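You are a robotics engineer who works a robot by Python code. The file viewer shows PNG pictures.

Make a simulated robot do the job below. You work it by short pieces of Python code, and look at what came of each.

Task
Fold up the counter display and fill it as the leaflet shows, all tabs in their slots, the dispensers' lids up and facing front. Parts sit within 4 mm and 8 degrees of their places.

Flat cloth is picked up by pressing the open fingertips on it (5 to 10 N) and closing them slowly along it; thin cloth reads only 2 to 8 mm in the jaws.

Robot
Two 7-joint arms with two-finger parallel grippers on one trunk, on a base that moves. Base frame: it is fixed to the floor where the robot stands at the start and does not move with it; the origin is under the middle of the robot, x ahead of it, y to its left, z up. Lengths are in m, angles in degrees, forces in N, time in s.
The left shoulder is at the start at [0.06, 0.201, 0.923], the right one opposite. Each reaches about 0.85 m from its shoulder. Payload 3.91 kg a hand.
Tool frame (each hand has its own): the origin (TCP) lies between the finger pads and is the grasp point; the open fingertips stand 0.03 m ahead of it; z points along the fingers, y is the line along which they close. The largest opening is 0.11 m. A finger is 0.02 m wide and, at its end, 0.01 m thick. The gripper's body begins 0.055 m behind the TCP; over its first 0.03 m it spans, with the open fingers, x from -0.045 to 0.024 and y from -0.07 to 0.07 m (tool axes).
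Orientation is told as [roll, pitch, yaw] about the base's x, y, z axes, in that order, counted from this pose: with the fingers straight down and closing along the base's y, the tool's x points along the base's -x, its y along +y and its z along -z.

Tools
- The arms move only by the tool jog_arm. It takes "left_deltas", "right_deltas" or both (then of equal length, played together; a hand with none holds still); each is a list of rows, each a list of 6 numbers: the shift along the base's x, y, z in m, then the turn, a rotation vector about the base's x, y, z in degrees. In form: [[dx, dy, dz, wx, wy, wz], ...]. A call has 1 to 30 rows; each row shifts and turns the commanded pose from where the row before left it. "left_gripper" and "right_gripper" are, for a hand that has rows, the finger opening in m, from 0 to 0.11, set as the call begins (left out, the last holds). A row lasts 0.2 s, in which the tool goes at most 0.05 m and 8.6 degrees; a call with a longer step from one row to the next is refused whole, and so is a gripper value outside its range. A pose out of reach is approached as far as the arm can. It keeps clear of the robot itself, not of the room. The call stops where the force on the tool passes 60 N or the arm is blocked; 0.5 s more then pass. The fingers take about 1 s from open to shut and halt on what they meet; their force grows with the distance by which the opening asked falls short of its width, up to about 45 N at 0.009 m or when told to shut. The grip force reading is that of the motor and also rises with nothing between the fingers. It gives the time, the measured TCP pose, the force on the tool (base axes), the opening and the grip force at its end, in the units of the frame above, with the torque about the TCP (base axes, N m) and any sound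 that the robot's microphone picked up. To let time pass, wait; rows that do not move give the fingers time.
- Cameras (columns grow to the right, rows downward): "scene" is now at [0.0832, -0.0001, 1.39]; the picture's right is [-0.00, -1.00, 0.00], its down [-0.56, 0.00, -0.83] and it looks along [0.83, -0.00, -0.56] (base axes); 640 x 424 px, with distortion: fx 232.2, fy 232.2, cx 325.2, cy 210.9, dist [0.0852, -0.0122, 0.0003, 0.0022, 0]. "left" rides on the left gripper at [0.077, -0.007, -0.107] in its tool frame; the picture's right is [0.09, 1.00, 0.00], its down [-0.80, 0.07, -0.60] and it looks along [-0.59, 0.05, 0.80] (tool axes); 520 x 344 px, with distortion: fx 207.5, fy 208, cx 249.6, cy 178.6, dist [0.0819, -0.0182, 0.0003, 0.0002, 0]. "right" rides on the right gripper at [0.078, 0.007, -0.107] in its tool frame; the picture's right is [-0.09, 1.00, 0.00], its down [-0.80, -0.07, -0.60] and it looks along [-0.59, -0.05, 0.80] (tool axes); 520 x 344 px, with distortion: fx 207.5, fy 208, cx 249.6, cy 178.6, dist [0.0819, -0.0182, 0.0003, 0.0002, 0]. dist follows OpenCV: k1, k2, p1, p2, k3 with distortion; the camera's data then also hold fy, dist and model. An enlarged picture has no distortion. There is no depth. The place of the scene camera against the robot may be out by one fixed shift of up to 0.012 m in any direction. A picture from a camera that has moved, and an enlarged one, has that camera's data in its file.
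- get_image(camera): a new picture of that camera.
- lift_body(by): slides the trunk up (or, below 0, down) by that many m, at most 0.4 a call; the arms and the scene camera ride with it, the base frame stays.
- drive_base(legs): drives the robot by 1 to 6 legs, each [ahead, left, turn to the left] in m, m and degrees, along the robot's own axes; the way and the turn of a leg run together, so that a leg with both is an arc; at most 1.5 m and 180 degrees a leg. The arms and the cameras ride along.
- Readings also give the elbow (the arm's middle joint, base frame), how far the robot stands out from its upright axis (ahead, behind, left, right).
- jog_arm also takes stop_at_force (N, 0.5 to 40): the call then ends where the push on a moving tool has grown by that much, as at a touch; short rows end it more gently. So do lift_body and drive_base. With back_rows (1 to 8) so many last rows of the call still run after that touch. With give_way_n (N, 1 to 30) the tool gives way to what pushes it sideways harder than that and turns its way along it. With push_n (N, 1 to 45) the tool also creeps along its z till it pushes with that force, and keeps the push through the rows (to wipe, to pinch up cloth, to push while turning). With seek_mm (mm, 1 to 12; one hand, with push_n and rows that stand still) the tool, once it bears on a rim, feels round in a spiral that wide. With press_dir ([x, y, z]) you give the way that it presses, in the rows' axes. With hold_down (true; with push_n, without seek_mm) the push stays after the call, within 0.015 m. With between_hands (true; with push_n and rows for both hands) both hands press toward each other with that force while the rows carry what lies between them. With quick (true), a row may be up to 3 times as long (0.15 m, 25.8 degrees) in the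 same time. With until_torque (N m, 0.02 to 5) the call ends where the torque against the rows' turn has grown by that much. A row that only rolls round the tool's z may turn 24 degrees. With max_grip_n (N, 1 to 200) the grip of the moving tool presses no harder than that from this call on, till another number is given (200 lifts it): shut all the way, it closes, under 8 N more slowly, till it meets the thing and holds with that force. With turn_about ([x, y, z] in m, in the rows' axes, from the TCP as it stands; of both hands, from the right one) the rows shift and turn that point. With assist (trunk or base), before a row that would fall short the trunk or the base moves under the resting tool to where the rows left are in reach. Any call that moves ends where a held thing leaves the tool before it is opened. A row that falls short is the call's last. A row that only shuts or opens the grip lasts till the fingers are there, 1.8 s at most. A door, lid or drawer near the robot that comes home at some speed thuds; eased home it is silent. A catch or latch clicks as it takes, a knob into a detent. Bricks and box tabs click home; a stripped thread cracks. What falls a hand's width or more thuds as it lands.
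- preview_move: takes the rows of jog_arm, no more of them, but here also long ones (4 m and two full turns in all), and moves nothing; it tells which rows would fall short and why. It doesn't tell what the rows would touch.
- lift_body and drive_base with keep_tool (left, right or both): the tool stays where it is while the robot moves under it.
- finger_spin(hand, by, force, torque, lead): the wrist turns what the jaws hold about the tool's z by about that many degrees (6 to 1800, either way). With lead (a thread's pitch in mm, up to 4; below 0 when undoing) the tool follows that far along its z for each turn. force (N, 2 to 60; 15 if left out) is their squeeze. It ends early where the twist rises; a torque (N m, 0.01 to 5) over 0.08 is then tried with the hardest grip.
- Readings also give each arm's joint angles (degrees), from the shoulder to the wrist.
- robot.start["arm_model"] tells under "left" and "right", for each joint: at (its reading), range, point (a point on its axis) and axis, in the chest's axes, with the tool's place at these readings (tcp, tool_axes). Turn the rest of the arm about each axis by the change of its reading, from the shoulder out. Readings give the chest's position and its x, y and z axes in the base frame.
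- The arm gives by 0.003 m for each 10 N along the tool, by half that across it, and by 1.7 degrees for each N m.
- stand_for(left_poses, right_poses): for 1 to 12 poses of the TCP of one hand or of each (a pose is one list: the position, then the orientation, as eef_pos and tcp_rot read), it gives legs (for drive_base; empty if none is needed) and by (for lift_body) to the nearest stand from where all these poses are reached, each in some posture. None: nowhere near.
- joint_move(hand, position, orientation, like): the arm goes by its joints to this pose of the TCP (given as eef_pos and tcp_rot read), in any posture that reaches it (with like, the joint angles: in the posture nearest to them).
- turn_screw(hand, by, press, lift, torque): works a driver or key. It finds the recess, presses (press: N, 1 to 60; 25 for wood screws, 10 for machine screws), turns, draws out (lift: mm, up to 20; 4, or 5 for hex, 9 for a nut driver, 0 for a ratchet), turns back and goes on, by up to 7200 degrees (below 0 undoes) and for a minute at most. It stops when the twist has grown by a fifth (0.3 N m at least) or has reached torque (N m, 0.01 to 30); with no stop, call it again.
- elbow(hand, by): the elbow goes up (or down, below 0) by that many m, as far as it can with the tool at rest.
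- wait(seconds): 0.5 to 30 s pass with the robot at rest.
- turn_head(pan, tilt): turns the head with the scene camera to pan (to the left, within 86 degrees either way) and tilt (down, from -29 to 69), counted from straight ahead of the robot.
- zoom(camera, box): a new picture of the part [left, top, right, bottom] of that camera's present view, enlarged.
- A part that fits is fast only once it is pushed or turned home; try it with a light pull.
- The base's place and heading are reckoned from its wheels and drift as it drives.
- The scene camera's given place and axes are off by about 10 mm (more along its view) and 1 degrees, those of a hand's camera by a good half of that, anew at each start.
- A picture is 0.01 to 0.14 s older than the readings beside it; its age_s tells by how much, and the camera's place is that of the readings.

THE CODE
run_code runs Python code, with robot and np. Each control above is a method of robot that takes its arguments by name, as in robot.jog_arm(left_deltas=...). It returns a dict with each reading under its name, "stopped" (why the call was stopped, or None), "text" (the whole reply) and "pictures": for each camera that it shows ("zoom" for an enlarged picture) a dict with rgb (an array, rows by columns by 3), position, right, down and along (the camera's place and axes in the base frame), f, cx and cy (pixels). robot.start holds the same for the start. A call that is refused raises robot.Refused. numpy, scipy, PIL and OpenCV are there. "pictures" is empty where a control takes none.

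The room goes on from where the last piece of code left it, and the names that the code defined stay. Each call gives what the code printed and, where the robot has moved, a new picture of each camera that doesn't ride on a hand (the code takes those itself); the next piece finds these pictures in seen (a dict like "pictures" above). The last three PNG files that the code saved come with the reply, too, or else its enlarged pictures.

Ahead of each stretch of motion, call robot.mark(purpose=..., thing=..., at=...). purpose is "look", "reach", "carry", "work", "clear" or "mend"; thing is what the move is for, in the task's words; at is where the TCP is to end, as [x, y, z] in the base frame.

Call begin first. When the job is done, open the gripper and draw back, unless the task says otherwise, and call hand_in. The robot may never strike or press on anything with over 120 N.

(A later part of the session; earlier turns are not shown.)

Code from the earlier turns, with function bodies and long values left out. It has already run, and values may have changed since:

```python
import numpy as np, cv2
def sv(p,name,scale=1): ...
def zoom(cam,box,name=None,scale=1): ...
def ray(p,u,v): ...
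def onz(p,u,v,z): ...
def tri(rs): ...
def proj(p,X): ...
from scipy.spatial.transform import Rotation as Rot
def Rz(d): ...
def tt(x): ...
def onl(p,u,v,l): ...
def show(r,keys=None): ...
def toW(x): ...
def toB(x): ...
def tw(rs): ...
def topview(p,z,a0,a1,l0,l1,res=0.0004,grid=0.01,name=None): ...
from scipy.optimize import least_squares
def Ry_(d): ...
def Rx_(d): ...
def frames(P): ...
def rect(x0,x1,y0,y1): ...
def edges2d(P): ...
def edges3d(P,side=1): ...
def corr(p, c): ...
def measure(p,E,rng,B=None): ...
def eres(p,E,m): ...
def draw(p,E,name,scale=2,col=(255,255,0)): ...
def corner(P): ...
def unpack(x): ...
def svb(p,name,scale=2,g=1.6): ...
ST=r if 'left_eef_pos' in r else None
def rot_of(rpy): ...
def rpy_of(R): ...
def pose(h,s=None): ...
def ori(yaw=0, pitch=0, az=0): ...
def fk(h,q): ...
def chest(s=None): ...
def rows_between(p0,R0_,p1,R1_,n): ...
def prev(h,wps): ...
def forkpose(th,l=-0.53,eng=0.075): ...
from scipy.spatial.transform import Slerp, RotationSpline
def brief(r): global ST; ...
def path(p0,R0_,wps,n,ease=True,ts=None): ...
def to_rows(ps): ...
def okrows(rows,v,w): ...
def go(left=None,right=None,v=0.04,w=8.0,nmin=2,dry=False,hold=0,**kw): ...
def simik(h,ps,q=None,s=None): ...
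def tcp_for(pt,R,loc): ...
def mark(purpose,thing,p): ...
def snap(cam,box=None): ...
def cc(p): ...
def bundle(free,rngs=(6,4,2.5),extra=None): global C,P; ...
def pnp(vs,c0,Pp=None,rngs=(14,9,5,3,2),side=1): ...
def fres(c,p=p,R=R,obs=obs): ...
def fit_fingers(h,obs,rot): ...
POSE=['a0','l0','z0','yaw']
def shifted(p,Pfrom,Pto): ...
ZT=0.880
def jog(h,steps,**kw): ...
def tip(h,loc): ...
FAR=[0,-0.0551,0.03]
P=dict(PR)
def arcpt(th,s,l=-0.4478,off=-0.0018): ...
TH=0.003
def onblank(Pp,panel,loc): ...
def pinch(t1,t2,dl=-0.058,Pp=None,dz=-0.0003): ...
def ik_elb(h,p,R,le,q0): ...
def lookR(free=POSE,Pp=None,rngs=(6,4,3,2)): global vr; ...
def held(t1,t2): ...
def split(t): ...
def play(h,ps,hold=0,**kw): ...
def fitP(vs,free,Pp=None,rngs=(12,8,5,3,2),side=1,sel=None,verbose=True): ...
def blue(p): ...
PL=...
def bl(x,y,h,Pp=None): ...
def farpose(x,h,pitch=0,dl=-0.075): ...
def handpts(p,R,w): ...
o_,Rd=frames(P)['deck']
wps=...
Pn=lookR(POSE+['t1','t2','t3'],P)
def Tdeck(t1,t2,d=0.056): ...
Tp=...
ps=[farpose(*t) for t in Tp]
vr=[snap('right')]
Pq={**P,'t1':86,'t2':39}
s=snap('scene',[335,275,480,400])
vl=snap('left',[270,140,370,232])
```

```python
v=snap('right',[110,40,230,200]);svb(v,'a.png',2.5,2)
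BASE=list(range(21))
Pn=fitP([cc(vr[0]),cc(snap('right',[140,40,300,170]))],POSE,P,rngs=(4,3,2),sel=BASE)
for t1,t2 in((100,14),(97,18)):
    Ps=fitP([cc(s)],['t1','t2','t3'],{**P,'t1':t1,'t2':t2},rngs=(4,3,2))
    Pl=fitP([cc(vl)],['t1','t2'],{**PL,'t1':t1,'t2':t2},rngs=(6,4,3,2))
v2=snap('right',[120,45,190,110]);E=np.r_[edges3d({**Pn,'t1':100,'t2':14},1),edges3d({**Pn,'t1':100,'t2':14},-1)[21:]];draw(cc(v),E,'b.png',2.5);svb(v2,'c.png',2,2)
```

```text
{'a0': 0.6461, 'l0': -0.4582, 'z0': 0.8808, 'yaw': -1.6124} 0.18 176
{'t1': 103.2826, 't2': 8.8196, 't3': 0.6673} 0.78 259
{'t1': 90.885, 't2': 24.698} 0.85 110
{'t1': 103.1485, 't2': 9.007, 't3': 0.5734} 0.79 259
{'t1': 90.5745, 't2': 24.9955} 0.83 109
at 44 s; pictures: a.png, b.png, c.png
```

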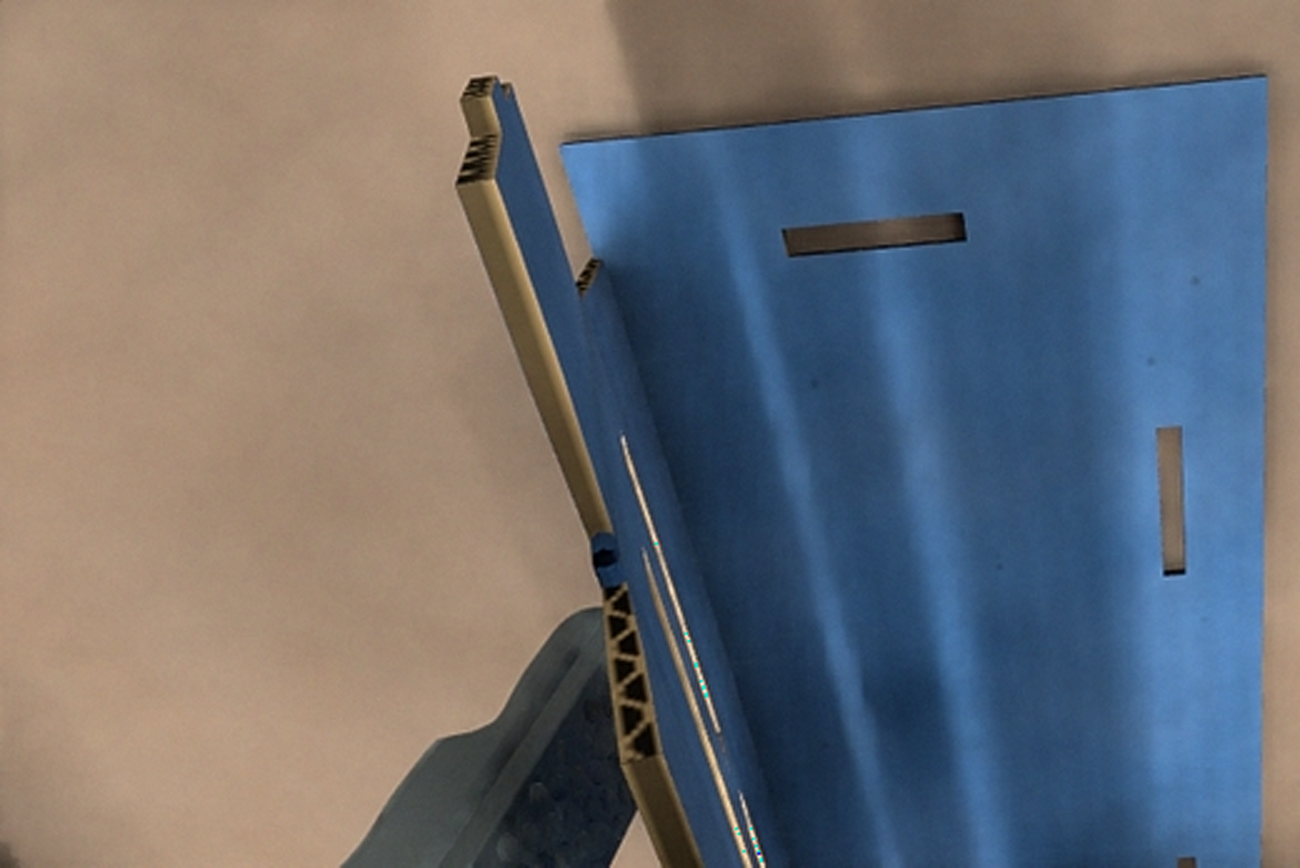

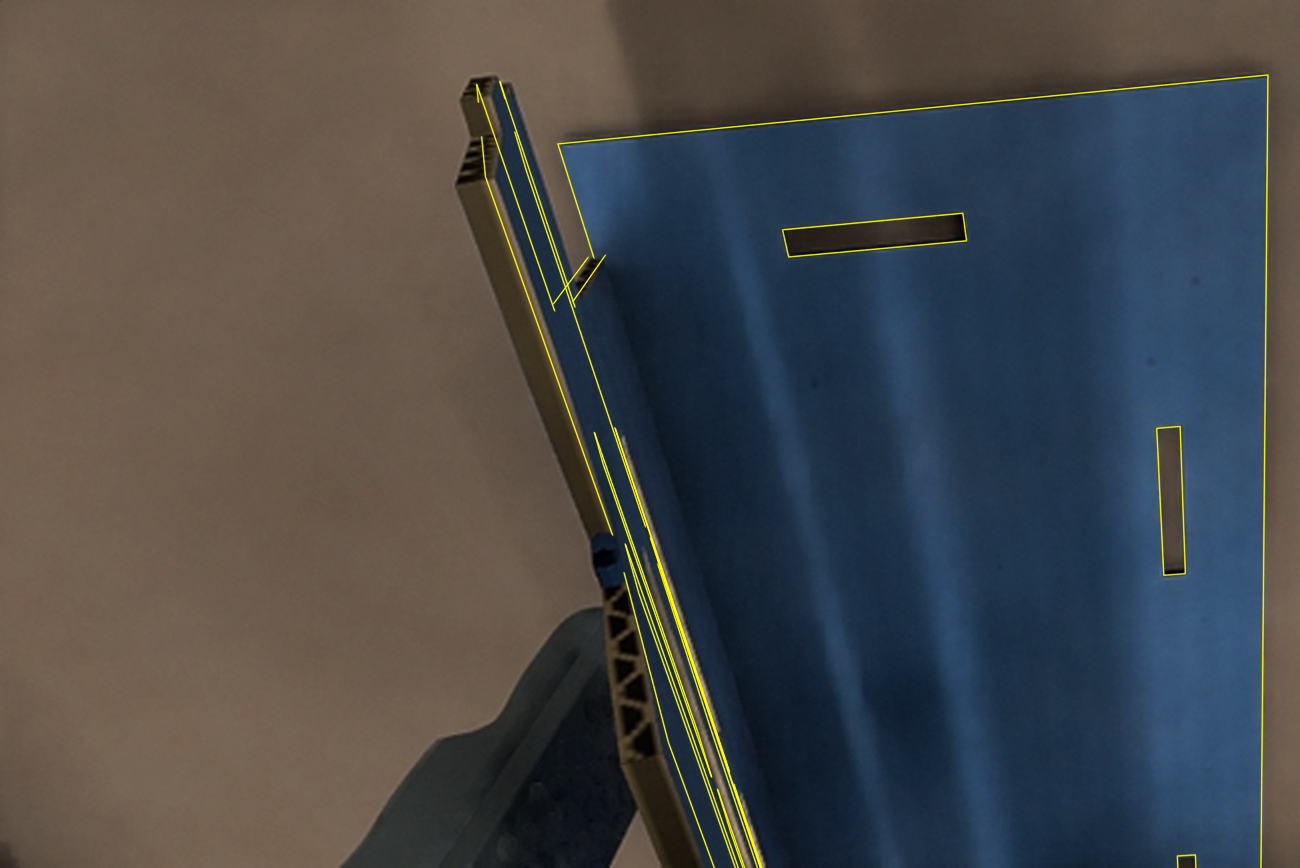

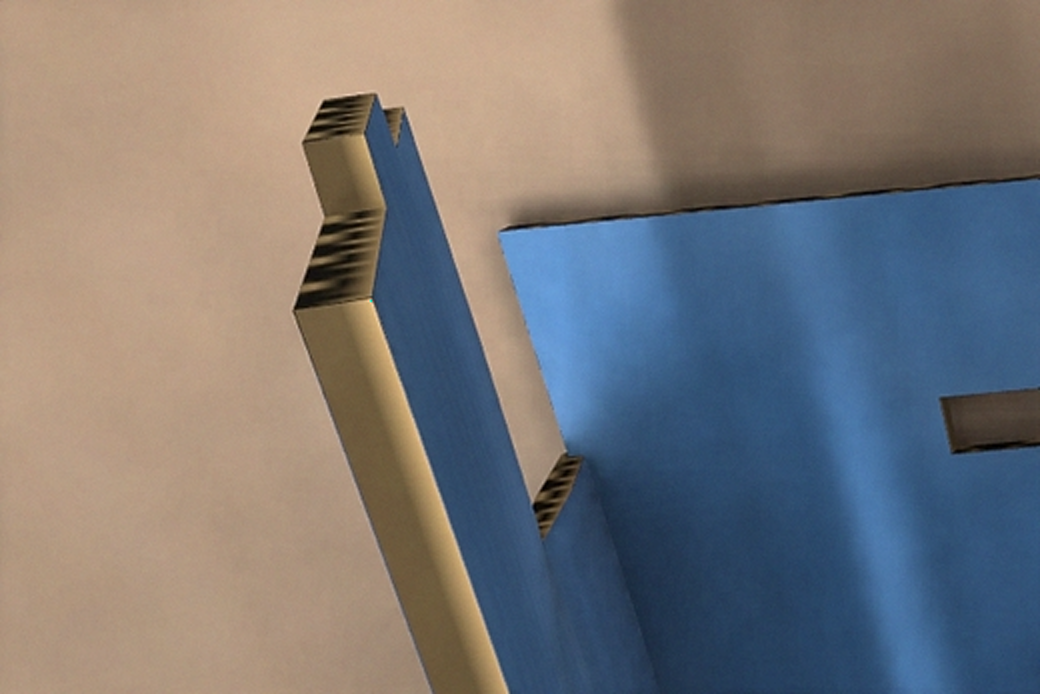

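```python
def fitpts(obs,free,Pp):
    def f(x):
        Q={**Pp,**dict(zip(free,x))}
        return np.concatenate([(proj(cc(g),toB(onblank(Q,pn,loc)[0]))[0]+.5)*sc-.5-uv for g,sc,pn,loc,uv in obs])
    o=least_squares(f,[Pp[k] for k in free],x_scale='jac');print(dict(zip(free,o.x.round(4))),o.fun.round(1));return {**Pp,**dict(zip(free,o.x))}
sd=P['SD']/2;FH=P['FH']
obs=[(v2,2,'R',[sd,-FH,.0015],(372,299)),(v2,2,'R',[sd,-FH,-.0015],(294,310)),(v2,2,'R',[-sd,-FH,.0015],(404,107)),(v,2.5,'front',[FH,-.108,.0015],(661,755)),(v,2.5,'front',[FH,-.108,-.0015],(623,762))]
Q=fitpts(obs,['t1','t2'],{**Pn,'t1':100,'t2':14})
Q=fitpts(obs,['t1','t2','t3','t5','WH'],{**Pn,'t1':100,'t2':14})
o_,Rd=frames(Q)['deck'];print((tip('right',FAR)-o_)@Rd)
```

```text
{'t1': np.float64(103.2443), 't2': np.float64(8.4183)} [ 2.2 -9.4 -2.  -8.1 -0.6 -7.  -0.4 -8.  -6.3 -2.9]
{'t1': np.float64(98.9558), 't2': np.float64(12.7244), 't3': np.float64(5.3286), 't5': np.float64(4.976), 'WH': np.float64(0.0333)} [ 3.4  1.5 -3.8 -4.6 -0.2 -1.7  3.  -3.1 -2.7  4.3]
[ 0.0546 -0.0752  0.001 ]
at 44 s; pictures: none, as the robot has not moved
```

```python
P.update(a0=0.6458,l0=-0.4584,yaw=-1.58)
def gripdeck(t1,t2,d=0.057,dl=-0.075,Pp=None):
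    x,R=onblank({**(Pp or P),'t1':t1,'t2':t2},'deck',[d,dl,0]);Rt=R@ori(90,-90)
    return tcp_for(x,Rt,[0,0,.03]),Rt
pg,Rg=gripdeck(97,10);print(pg,rpy_of(Rg))
p,R=pose('right')
sl=Slerp([0,1],Rot.from_matrix([R,Rg]))
ps=[(p+u*(pg-p),sl(u).as_matrix()) for u in(0,.28,.52,.72,.88,1)]
mark('reach','counter display deck',pg)
r=play('right',ps,hold=2,right_gripper=0.0005)
def edgeview(Pq,box=[170,20,330,215]):
    global vr,v
    vr=[snap('right')];v=snap('right',box)
    Pn=fitP([cc(vr[0]),cc(v)],POSE,Pq,rngs=(6,4,3,2),sel=BASE)
    draw(cc(vr[0]),edges3d(Pn),'a.png');svb(v,'b.png',2.5,1.8);return Pn
Pn=edgeview({**P,'t1':97,'t2':10})
arc=[gripdeck(a,b) for a,b in zip(np.linspace(97,36,8),np.linspace(10,104,8))]
for o in simik('right',arc): print(o[0].round(),o[1].round(3),round(o[3],4))
prev('right',arc);
```

```text
[ 0.6144 -0.5326  0.9962] [-17.     0.    88.42]
t 46.3 stopped: None
  left [ 0.5725 -0.3781  0.9106] rpyW [ -0.1 -45.9 -29.8] F [ 0.6  0.4 16.1] T [-0.1  -0.25 -0.01] w 0.0494 0.0 elb [ 0.444 -0.168  1.334] q [ -48.   53.    5.  123. -130.   39.  142.]
  right [ 0.6134 -0.5312  0.9939] rpyW [-17.    0.1  88.4] F [0.4 0.3 0.3] T [ 0.05 -0.01 -0.02] w 0.0822 0.5 elb [ 0.315 -0.565  1.389] q [ -2.   8.  -9. 121. -30.  34. -76.]
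  > left_mean force: [-0.18, -0.32, 15.54]
  > right_mean force: [0.33, 0.36, -0.09]
  > right joints allow a turn about the tool's z of: [320.0, -100.0]
{'a0': 0.6463, 'l0': -0.4585, 'z0': 0.8801, 'yaw': -1.6601} 0.43 158
[ -2.   8.  -9. 121. -29.  35. -77.] [ 0.314 -0.565  1.387] 0.0
[ -2.   6. -10. 125. -33.  28. -74.] [ 0.303 -0.565  1.389] 0.0
[ -2.   5. -12. 129. -40.  21. -68.] [ 0.296 -0.565  1.389] 0.0
[ -4.   5. -15. 132. -53.  14. -56.] [ 0.294 -0.565  1.39 ] 0.0
[-10.   5. -23. 136. -94.   7. -16.] [ 0.297 -0.562  1.391] 0.0
[   6.    6.   -9.  139. -153.   11.   41.] [ 0.303 -0.57   1.387] 0.0
[  31.    9.   15.  143. -164.   21.   52.] [ 0.312 -0.591  1.377] 0.024
[  57.   16.   40.  145. -164.   32.   47.] [ 0.318 -0.635  1.351] 0.0337
every row is in reach
at 49 s; pictures: scene, a.png, b.png
```

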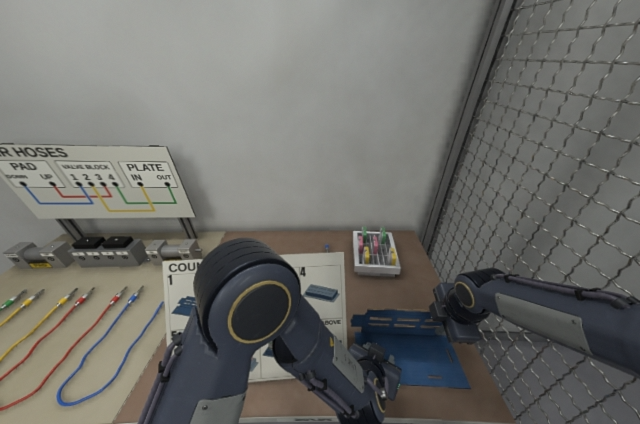

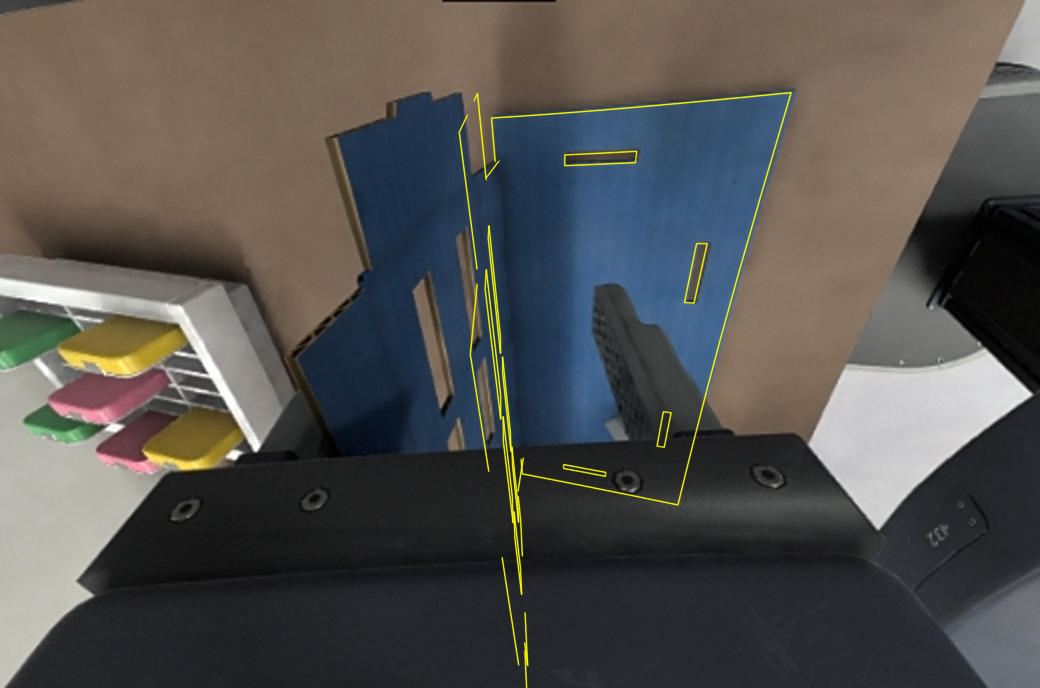

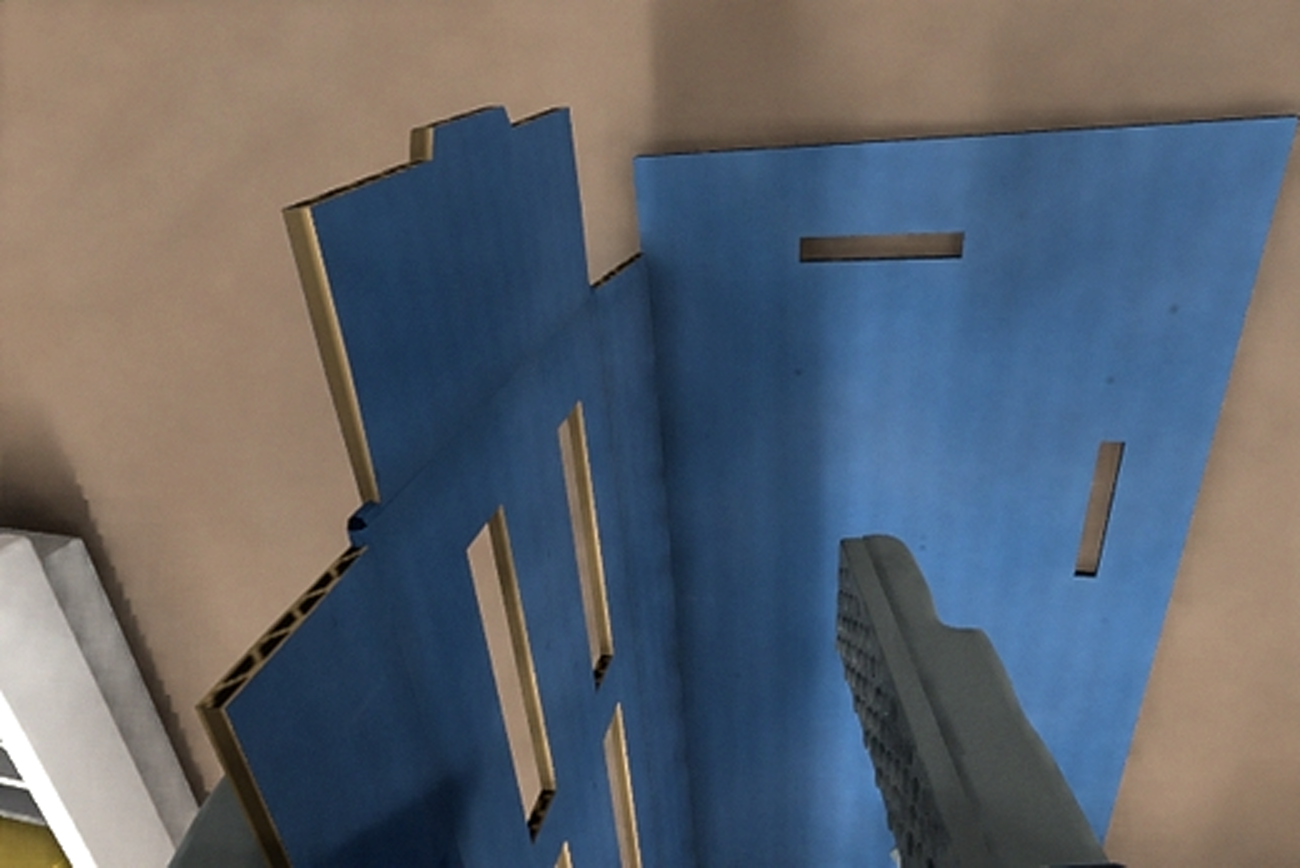

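```python
r=robot.wait(seconds=1.0);brief(r)
Pn=edgeview({**P,'t1':97,'t2':10})
arc=[gripdeck(a,b) for a,b in zip(np.linspace(97,36,31),np.linspace(10,104,31))]
for le in(-0.565,-0.545,-0.525):
    q,e=ik_elb('right',*arc[0],le,ST['right_joint angles']);print(le,q.round(),e)
    for o in simik('right',arc,q)[::6]: print('   ',o[0].round(),o[1].round(3))
```

```text
t 51.3 stopped: None
  left [ 0.5725 -0.3781  0.9106] rpyW [ -0.1 -45.9 -29.8] F [ 0.3 -0.7 16. ] T [-0.1  -0.22  0.05] w 0.0494 0.1 elb [ 0.444 -0.168  1.334] q [ -48.   53.    5.  123. -130.   39.  142.]
  right [ 0.6139 -0.5312  0.9944] rpyW [-16.8   0.   88.2] F [-0.8 -0.2 -0.3] T [0.18 0.08 0.08] w 0.0024 18.0 elb [ 0.315 -0.565  1.389] q [ -2.   8.  -9. 121. -30.  34. -76.]
  > left_mean force: [-0.14, 0.18, 15.97]
  > right_mean force: [-0.33, -0.5, 0.16]
{'a0': 0.6459, 'l0': -0.4594, 'z0': 0.8818, 'yaw': -1.666} 0.16 169
-0.565 [ -1.   8.  -8. 121. -29.  35. -77.] [ 0.3136 -0.565   1.3875]
    [ -1.   8.  -8. 121. -29.  35. -77.] [ 0.314 -0.565  1.387]
    [ -1.   6. -10. 126. -36.  25. -72.] [ 0.3   -0.566  1.389]
    [ -3.   5. -14. 131. -50.  15. -59.] [ 0.294 -0.565  1.39 ]
    [  -7.    5.  -21.  136. -110.    7.   -1.] [ 0.298 -0.563  1.39 ]
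    [  21.    8.    5.  141. -164.   17.   51.] [ 0.308 -0.581  1.382]
    [  65.   19.   49.  145. -164.   33.   40.] [ 0.311 -0.653  1.34 ]
-0.545 [-23.   9. -33. 121. -22.  33. -83.] [ 0.3166 -0.545   1.3936]
    [-23.   9. -33. 121. -22.  33. -83.] [ 0.317 -0.545  1.394]
    [-25.   7. -35. 126. -29.  24. -78.] [ 0.303 -0.55   1.394]
    [-28.   6. -40. 131. -41.  13. -67.] [ 0.297 -0.551  1.394]
    [-52.  13. -70. 136. -60.  -5. -47.] [ 0.314 -0.507  1.403]
    [-52.  26. -79. 141. -50. -27. -54.] [ 0.358 -0.444  1.398]
    [-43.  36. -75. 145. -40. -46. -61.] [ 0.409 -0.419  1.378]
-0.525 [-38.  12. -49. 121. -15.  32. -90.] [ 0.3203 -0.525   1.3982]
    [-38.  12. -49. 121. -15.  32. -90.] [ 0.32  -0.525  1.398]
    [-40.   9. -52. 126. -20.  22. -86.] [ 0.306 -0.533  1.398]
    [-44.   8. -58. 131. -27.  11. -80.] [ 0.301 -0.534  1.399]
    [-47.  11. -64. 136. -29.  -3. -79.] [ 0.309 -0.521  1.401]
    [-42.  16. -64. 141. -30. -19. -79.] [ 0.334 -0.505  1.4  ]
    [-33.  23. -60. 145. -30. -38. -79.] [ 0.378 -0.488  1.39 ]
at 51 s; pictures: scene, a.png, b.png
```

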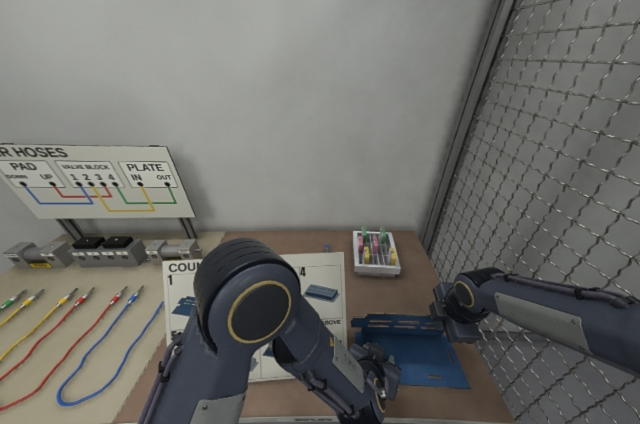

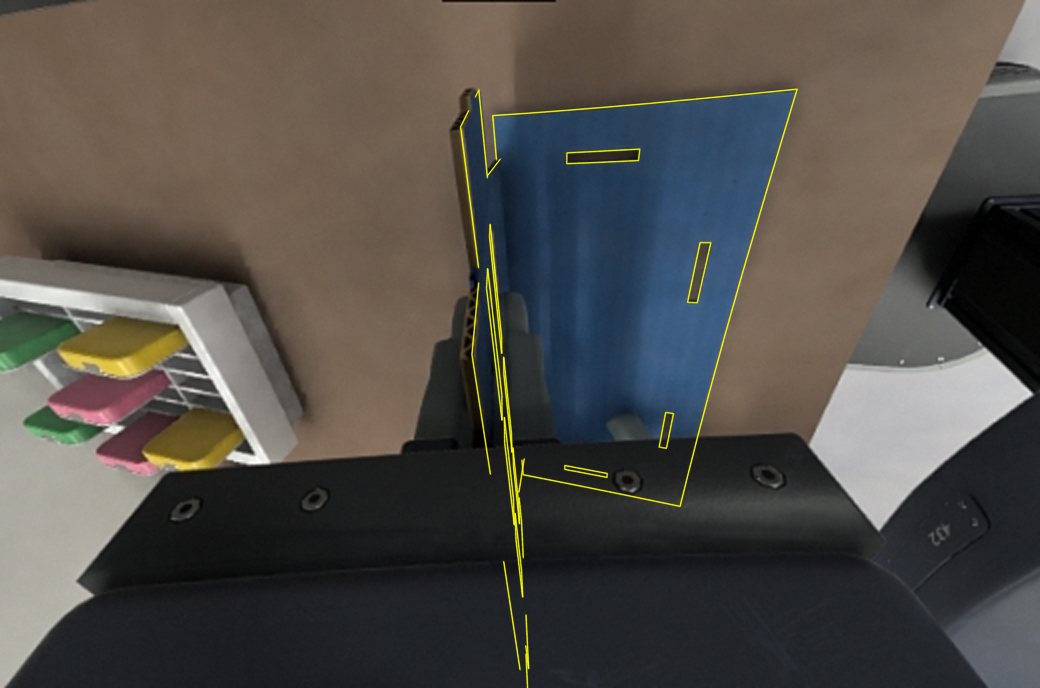

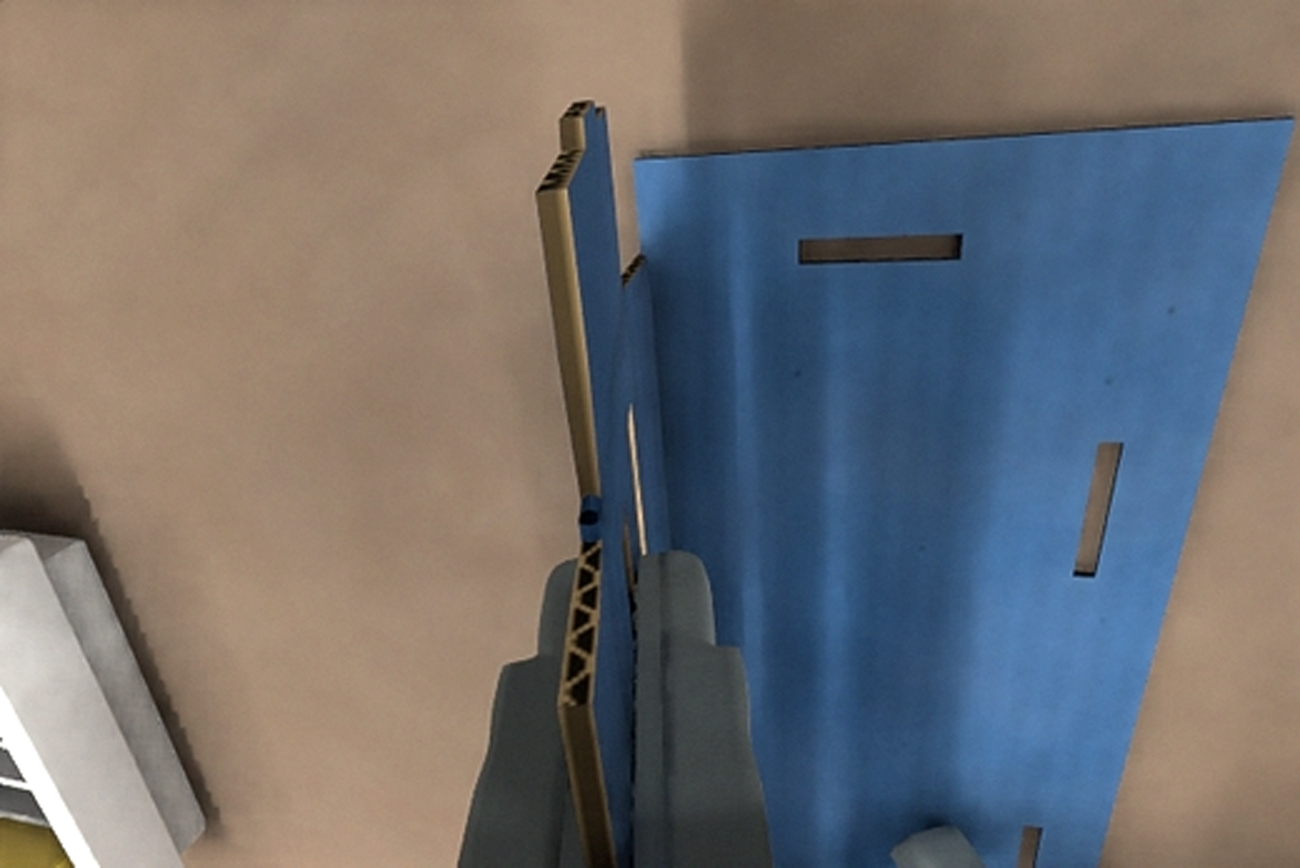

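```python
mark('work','counter display deck',gripdeck(38,102)[0])
r=robot.elbow(hand='right',by=0.018);brief(r)
P.update(a0=0.6459,l0=-0.459,yaw=-1.66)
p,R=pose('right');od,Rd=frames({**P,'t1':97,'t2':9.9})['deck'];G=(Rd.T@(p-od),Rd.T@R);print(G[0])
us=np.array([0,.03,.1,.19,.29,.39,.49,.59,.69,.79,.88,.96,1])
arc=[held(97+(38-97)*u,9.9+(102-9.9)*u) for u in us]
fine=[held(97+(38-97)*u,9.9+(102-9.9)*u) for u in np.linspace(0,1,31)]
so=simik('right',fine)
for o in so[::6]: print('   ',o[0].round(),o[1].round(3))
if min(o[1][1] for o in so)>-0.57 and min(o[0][4] for o in so)>-70:
    r=play('right',arc,hold=0);print(arc[-1][0])
    Pn=edgeview({**P,'t1':38,'t2':102});sv(snap('left'),'c.png',2)
```

```text
t 52.9 stopped: None
  left [ 0.5725 -0.3781  0.9106] rpyW [ -0.1 -45.9 -29.8] F [ 0.4 -0.3 15.6] T [-0.1  -0.2   0.03] w 0.0494 0.1 elb [ 0.448 -0.168  1.334] q [ -48.   53.    5.  123. -130.   39.  142.]
  right [ 0.6134 -0.5312  0.9944] rpyW [-17.   -0.2  88.5] F [-1.5  1.   1.1] T [ 0.    0.1  -0.14] w 0.0025 18.9 elb [ 0.321 -0.506  1.404] q [-48.  14. -61. 121.  -6.  31. -97.]
[ 0.0856 -0.0731  0.0017]
    [-47.  15. -61. 121.  -6.  31. -98.] [ 0.325 -0.503  1.401]
    [-50.  12. -64. 126.  -9.  21. -96.] [ 0.311 -0.513  1.402]
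    [-51.  11. -66. 132. -11.  10. -96.] [ 0.305 -0.519  1.401]
    [-44.  10. -61. 137. -11.  -3. -97.] [ 0.308 -0.526  1.399]
    [-31.  12. -51. 141. -17. -17. -93.] [ 0.326 -0.53   1.396]
    [-23.  19. -48. 145. -23. -35. -89.] [ 0.365 -0.522  1.388]
t 55.6 stopped: None
  left [ 0.5723 -0.3779  0.9106] rpyW [ -0.1 -45.9 -29.8] F [-0.5  0.3 15.3] T [-0.09 -0.2   0.03] w 0.0494 0.0 elb [ 0.445 -0.169  1.333] q [ -48.   53.    5.  123. -130.   39.  142.]
  right [ 0.6027 -0.5314  0.9578] rpyW [-50.7   0.2  88.6] F [ 0.6 -2.2  5. ] T [ 0.15 -0.16  0.23] w 0.0024 19.2 elb [ 0.365 -0.518  1.39 ] q [-24.  18. -50. 146. -23. -36. -89.]
  > right joints allow a turn about the tool's z of: [360.0, -130.0]
[ 0.6022 -0.5309  0.9548]
{'a0': 0.6446, 'l0': -0.4579, 'z0': 0.8813, 'yaw': -0.9229} 0.23 89
at 56 s; pictures: scene, a.png, b.png, c.png
```

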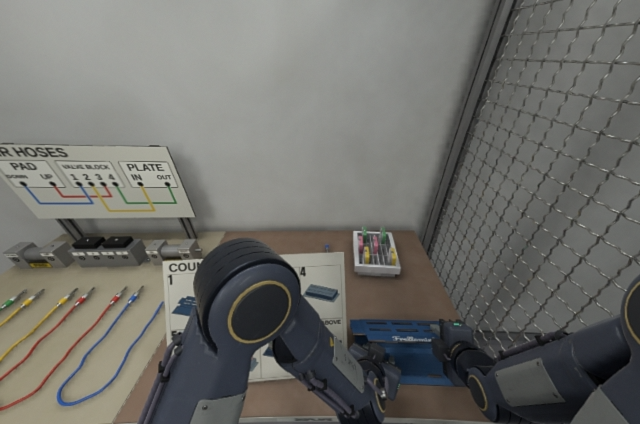

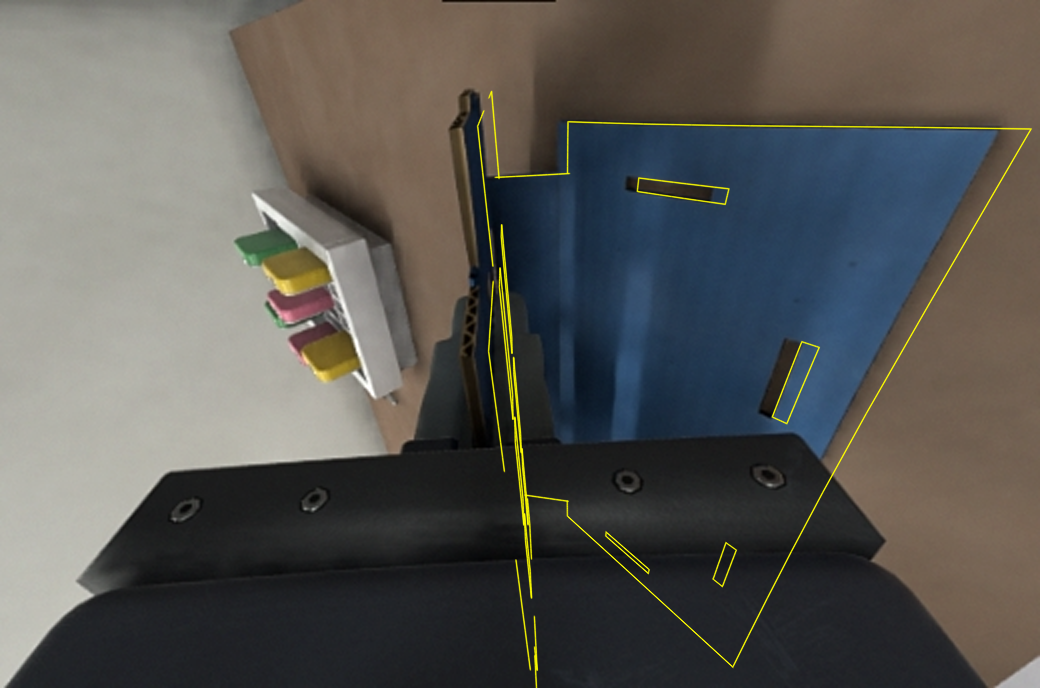

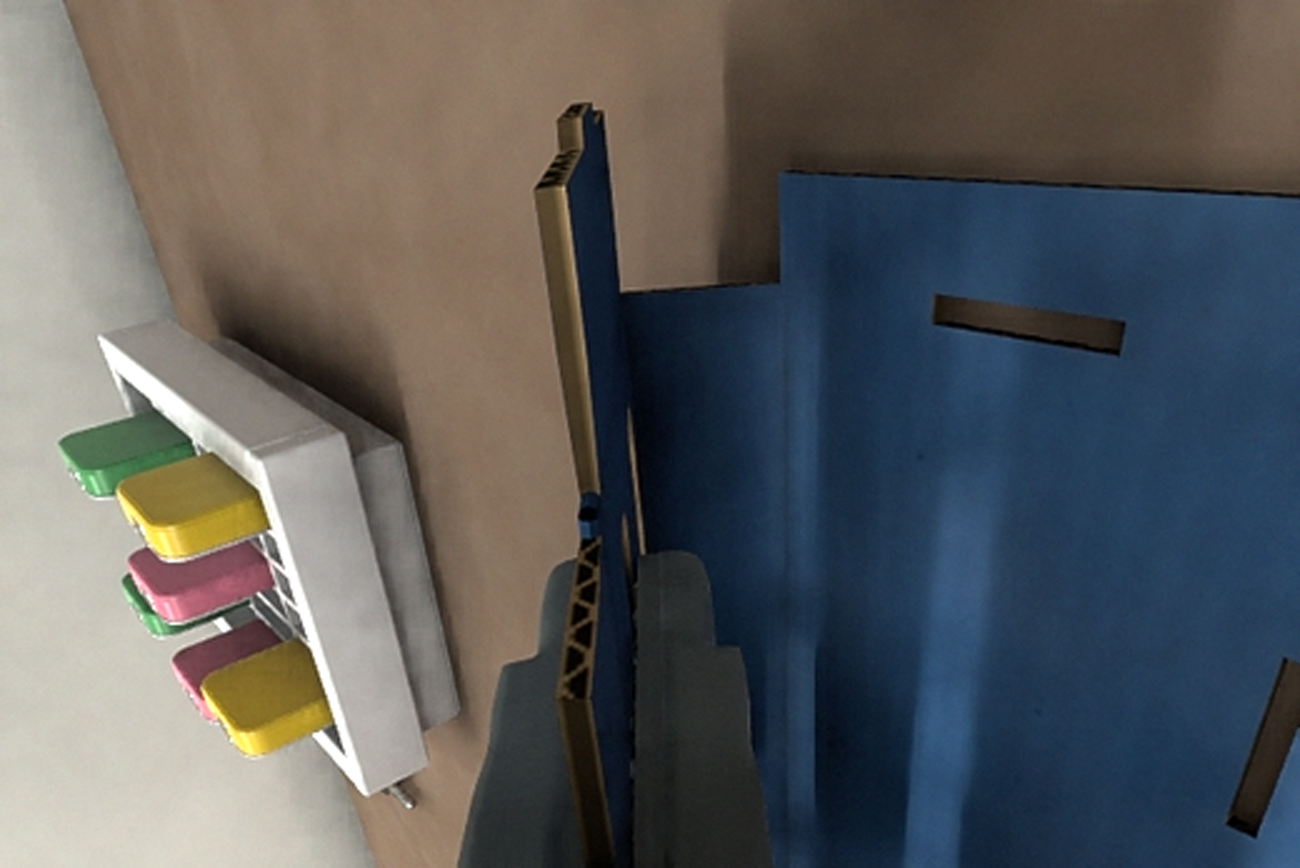

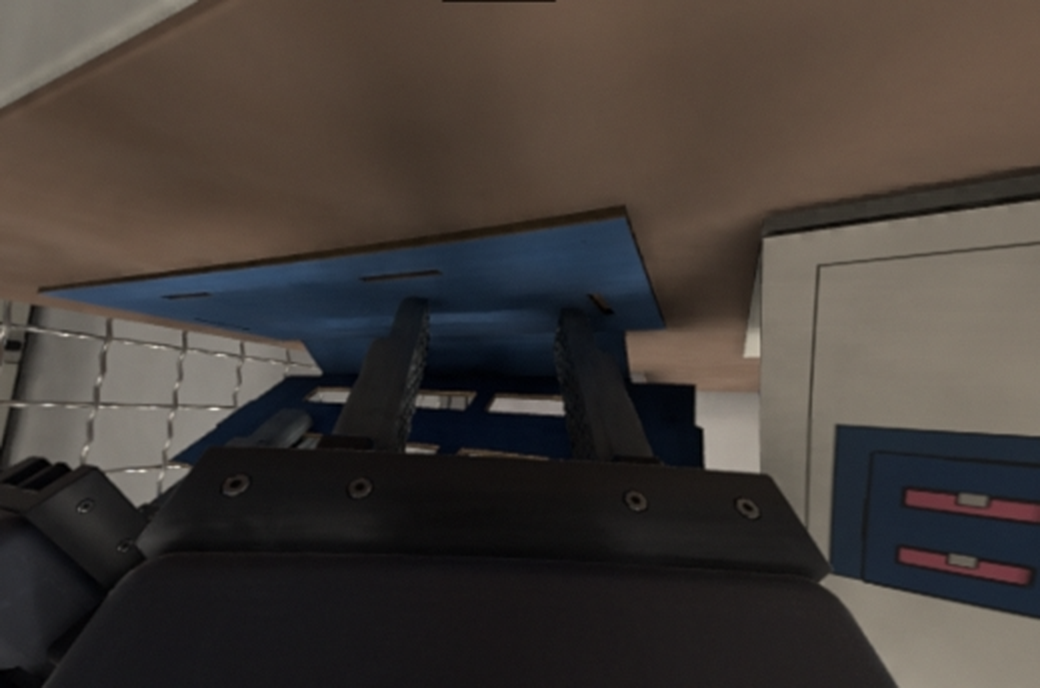

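```python
Pn=fitP([cc(vr[0]),cc(v)],POSE,{**P,'a0':0.648,'z0':0.8825,'yaw':-1.2},rngs=(14,10,6,4,3,2),sel=BASE)
us=np.array([0,.08,.28,.52,.76,.94,1])
arc=[held(38+(71-38)*u,102+(61-102)*u) for u in us]
mark('work','counter display deck',arc[-1][0])
r=play('right',arc);print(arc[-1][0])
Pn=edgeview({**Pn,'t1':71,'t2':61})
p,R=pose('right');T0=tip('right',[0,-.0015,.03]);Rv=ori(88.6)
sl=Slerp([0,1],Rot.from_matrix([R,Rv]))
ps=[(p,R),(p,R)]+[(tcp_for(T0,sl(ur).as_matrix(),[0,-.0015-uw*.0536,.03]),sl(ur).as_matrix()) for uw,ur in((.15,.08),(.35,.26),(.55,.45),(.75,.64),(.92,.83),(1,.96),(1,1))]
for o in simik('right',ps): print('   ',o[0].round(),o[1].round(3))
mark('work','counter display deck',ps[-1][0])
r=play('right',ps,right_gripper=0.11,max_grip_n=200)
Pn=edgeview({**Pn,'t1':71,'t2':61},[110,30,270,215])
```

```text
{'a0': 0.6484, 'l0': -0.4583, 'z0': 0.8829, 'yaw': -0.8887} 0.21 145
t 57.1 stopped: None
  left [ 0.5724 -0.3781  0.9106] rpyW [ -0.1 -45.9 -29.8] F [ 0.3  0.1 14. ] T [-0.12 -0.22 -0.02] w 0.0494 0.0 elb [ 0.445 -0.169  1.333] q [ -48.   53.    5.  123. -130.   39.  142.]
  right [ 0.5971 -0.5305  0.9757] rpyW [-42.1   0.4  88.4] F [ 0.8 -1.   3.1] T [ 0.09 -0.14  0.04] w 0.0024 18.5 elb [ 0.304 -0.532  1.401] q [ -43.    9.  -61.  142.   -9.  -13. -101.]
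  > right joints allow a turn about the tool's z of: [310.0, -140.0]
[ 0.5956 -0.5307  0.974 ]
{'a0': 0.6475, 'l0': -0.4592, 'z0': 0.8822, 'yaw': -1.4302} 0.2 147
    [ -42.    9.  -60.  142.  -10.  -13. -101.] [ 0.305 -0.532  1.399]
    [ -42.    9.  -60.  142.  -10.  -13. -101.] [ 0.305 -0.532  1.399]
    [ -45.    9.  -63.  141.   -8.   -8. -102.] [ 0.304 -0.529  1.399]
    [ -54.   11.  -71.  137.   -4.    3. -104.] [ 0.303 -0.516  1.402]
    [ -57.   13.  -74.  133.   -3.   15. -103.] [ 0.307 -0.503  1.404]
    [ -57.   15.  -74.  129.   -3.   26. -102.] [ 0.314 -0.492  1.405]
    [ -55.   18.  -71.  125.   -1.   37. -103.] [ 0.326 -0.481  1.404]
    [ -52.   20.  -69.  121.   -0.   45. -104.] [ 0.337 -0.472  1.403]
    [ -51.   21.  -69.  119.    1.   47. -104.] [ 0.343 -0.469  1.402]
t 60.1 stopped: None
  left [ 0.5726 -0.3779  0.9106] rpyW [ -0.1 -45.9 -29.8] F [ 0.2  0.3 16. ] T [-0.07 -0.18  0.01] w 0.0494 0.1 elb [ 0.443 -0.168  1.336] q [ -48.   53.    5.  123. -130.   39.  142.]
  right [ 0.5618 -0.5307  0.9818] rpyW [-0.  -0.2 88.5] F [ 0.5 -0.3  0.7] T [-0.   -0.02  0.02] w 0.11 0.0 elb [ 0.34  -0.47   1.401] q [ -52.   21.  -70.  120.    1.   47. -104.]
  > right joints allow a turn about the tool's z of: [140.0, -80.0]
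{'a0': 0.6465, 'l0': -0.4577, 'z0': 0.8811, 'yaw': -1.2887} 0.21 159
at 60 s; pictures: scene, a.png, b.png
```

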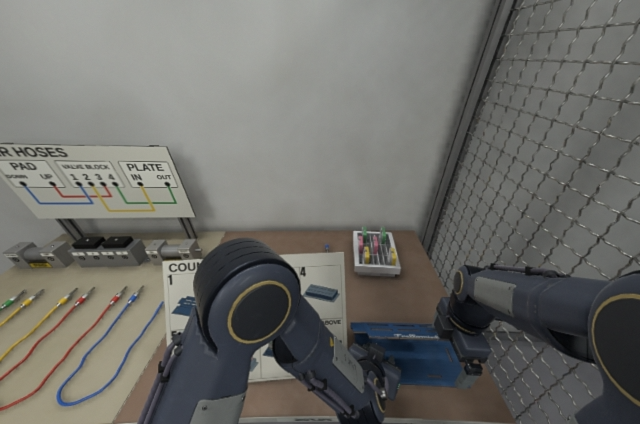

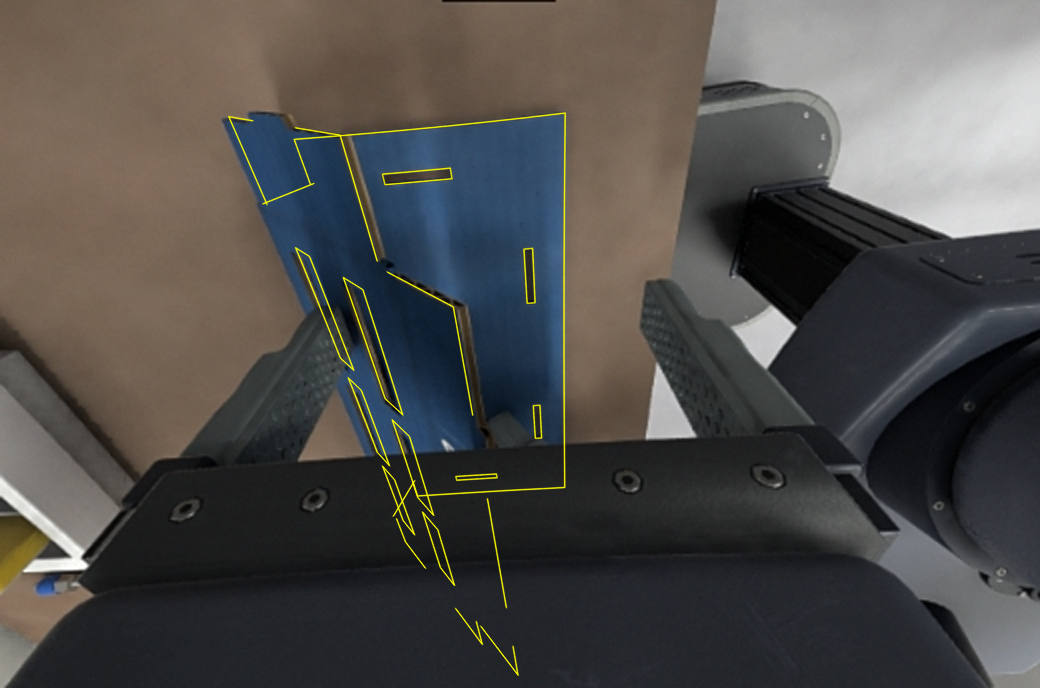

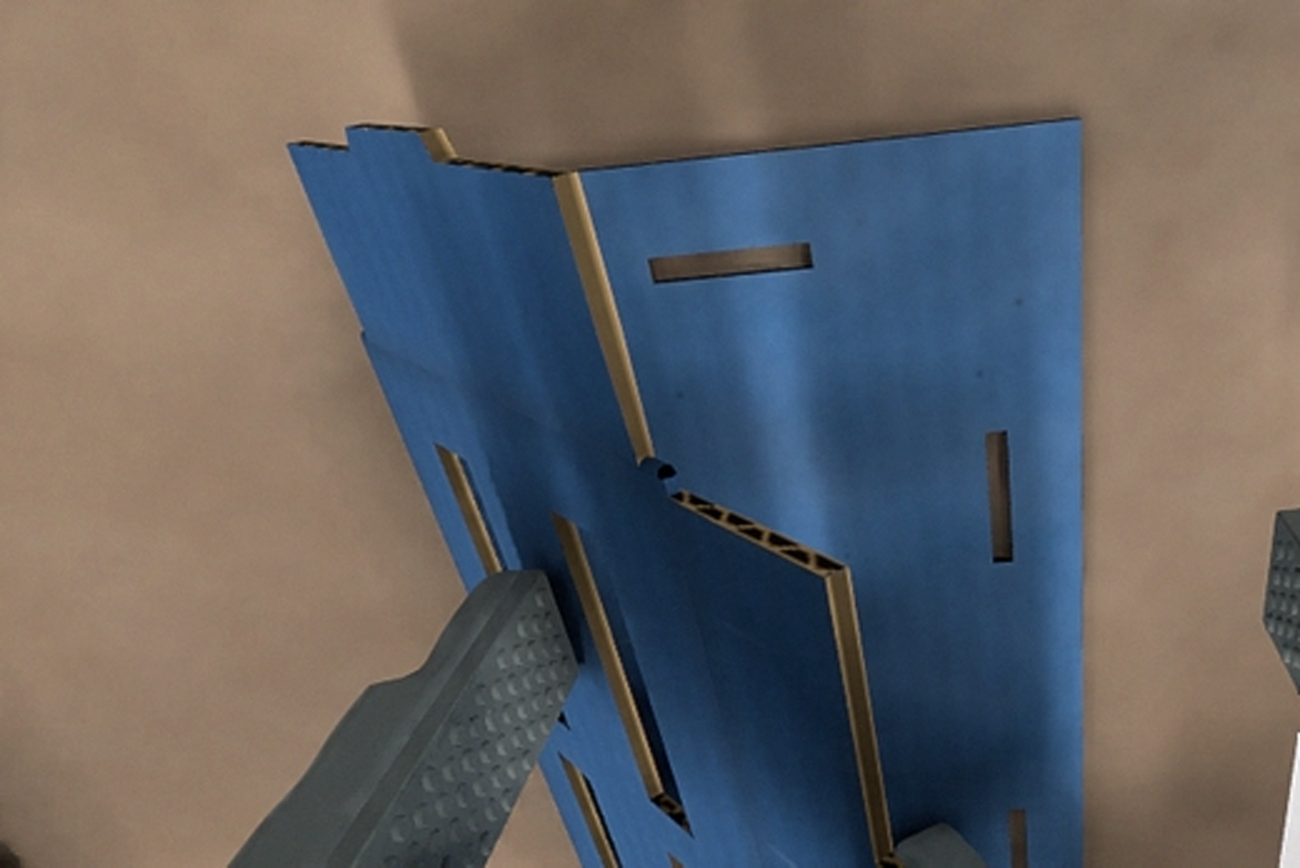

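```python
OUT=dict(base=1,wall=-1,deck=-1,front=-1,L=-1,R=-1)
names=[n for n,es in edges2d(P).items() for _ in es]
def idx(*ns): return [i for i,n in enumerate(names) if n in ns]
Pn=fitP([cc(vr[0]),cc(v)],['t1','t2','t3','t5'],{**Pn,'t1':68,'t2':66},rngs=(6,4,3,2),side=OUT,sel=idx('deck','front','R'))
o_,Rd=frames(Pn)['deck'];print((tip('right',FAR)-o_)@Rd)
P.update({k:Pn[k] for k in('a0','l0','yaw','t1','t2')})
RL1=ori(-24,30,-30);pL1=tcp_for([0.483,-0.378,ZT+0.03],RL1,[0,0,.03])
p,R=pose('left')
wl=[(p+[-0.008,0,0.008],R),(pL1,RL1)]
ps=go(left=wl,dry=True)['left']
for (p,R),o in zip(ps,simik('left',ps)):
    q=(handpts(p,R,.05)-o_)@Rd;m=(q[:,0]>-.03)&(q[:,0]<.136)
    print(o[0].round(),o[1].round(3),o[2].round(3),round(q[m,2].min(),3) if m.any() else None)
mark('clear','counter display',pL1)
r=go(left=wl,v=0.03)
Pn=edgeview(Pn,[110,30,270,215])
Pn=fitP([cc(vr[0]),cc(v)],['t1','t2','t3','t5'],Pn,rngs=(6,4,3,2),side=OUT,sel=idx('deck','front','R'))
o_,Rd=frames(Pn)['deck'];print((tip('right',FAR)-o_)@Rd)
sv(snap('left'),'c.png',2)
```

```text
{'t1': 71.9043, 't2': 61.4795, 't3': 0.0532, 't5': -0.1421} 0.3 211
[ 0.0565 -0.075  -0.0014]
4 every row is in reach
[ -48.   53.    5.  123. -130.   39.  142.] [ 0.447 -0.167  1.333] [ 0.445 -0.304  1.053] 0.011
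[ -51.   51.    5.  124. -125.   37.  140.] [ 0.432 -0.164  1.344] [ 0.434 -0.306  1.066] 0.013
[ -56.   47.    5.  124. -109.   32.  131.] [ 0.405 -0.159  1.361] [ 0.416 -0.313  1.09 ] 0.03
[-59.  44.   6. 125. -91.  30. 121.] [ 0.387 -0.152  1.372] [ 0.394 -0.318  1.107] 0.087
[-60.  43.   9. 126. -83.  31. 117.] [ 0.383 -0.148  1.374] [ 0.381 -0.319  1.114] 0.102
t 61.8 stopped: None
  left [ 0.4694 -0.37    0.9294] rpyW [ -3.4 -28.7 -23.5] F [ 0.3 -0.1 -0.7] T [-0.03  0.02  0.01] w 0.0494 0.2 elb [ 0.388 -0.149  1.372] q [-59.  43.   9. 126. -83.  30. 117.]
  right [ 0.5627 -0.5307  0.9839] rpyW [-0.1 -0.2 88.5] F [ 0.1  0.5 -0.1] T [-0.   -0.02 -0.03] w 0.11 0.1 elb [ 0.34  -0.47   1.401] q [ -52.   21.  -70.  120.    1.   47. -104.]
  > left joints allow a turn about the tool's z of: [290.0, -110.0]
{'a0': 0.6389, 'l0': -0.4606, 'z0': 0.8788, 'yaw': -4.4018} 0.23 171
{'t1': 79.308, 't2': 50.7005, 't3': 0.0532, 't5': -0.1956} 0.37 91
[ 0.0486 -0.0729 -0.0128]
at 62 s; pictures: scene, a.png, b.png, c.png
```

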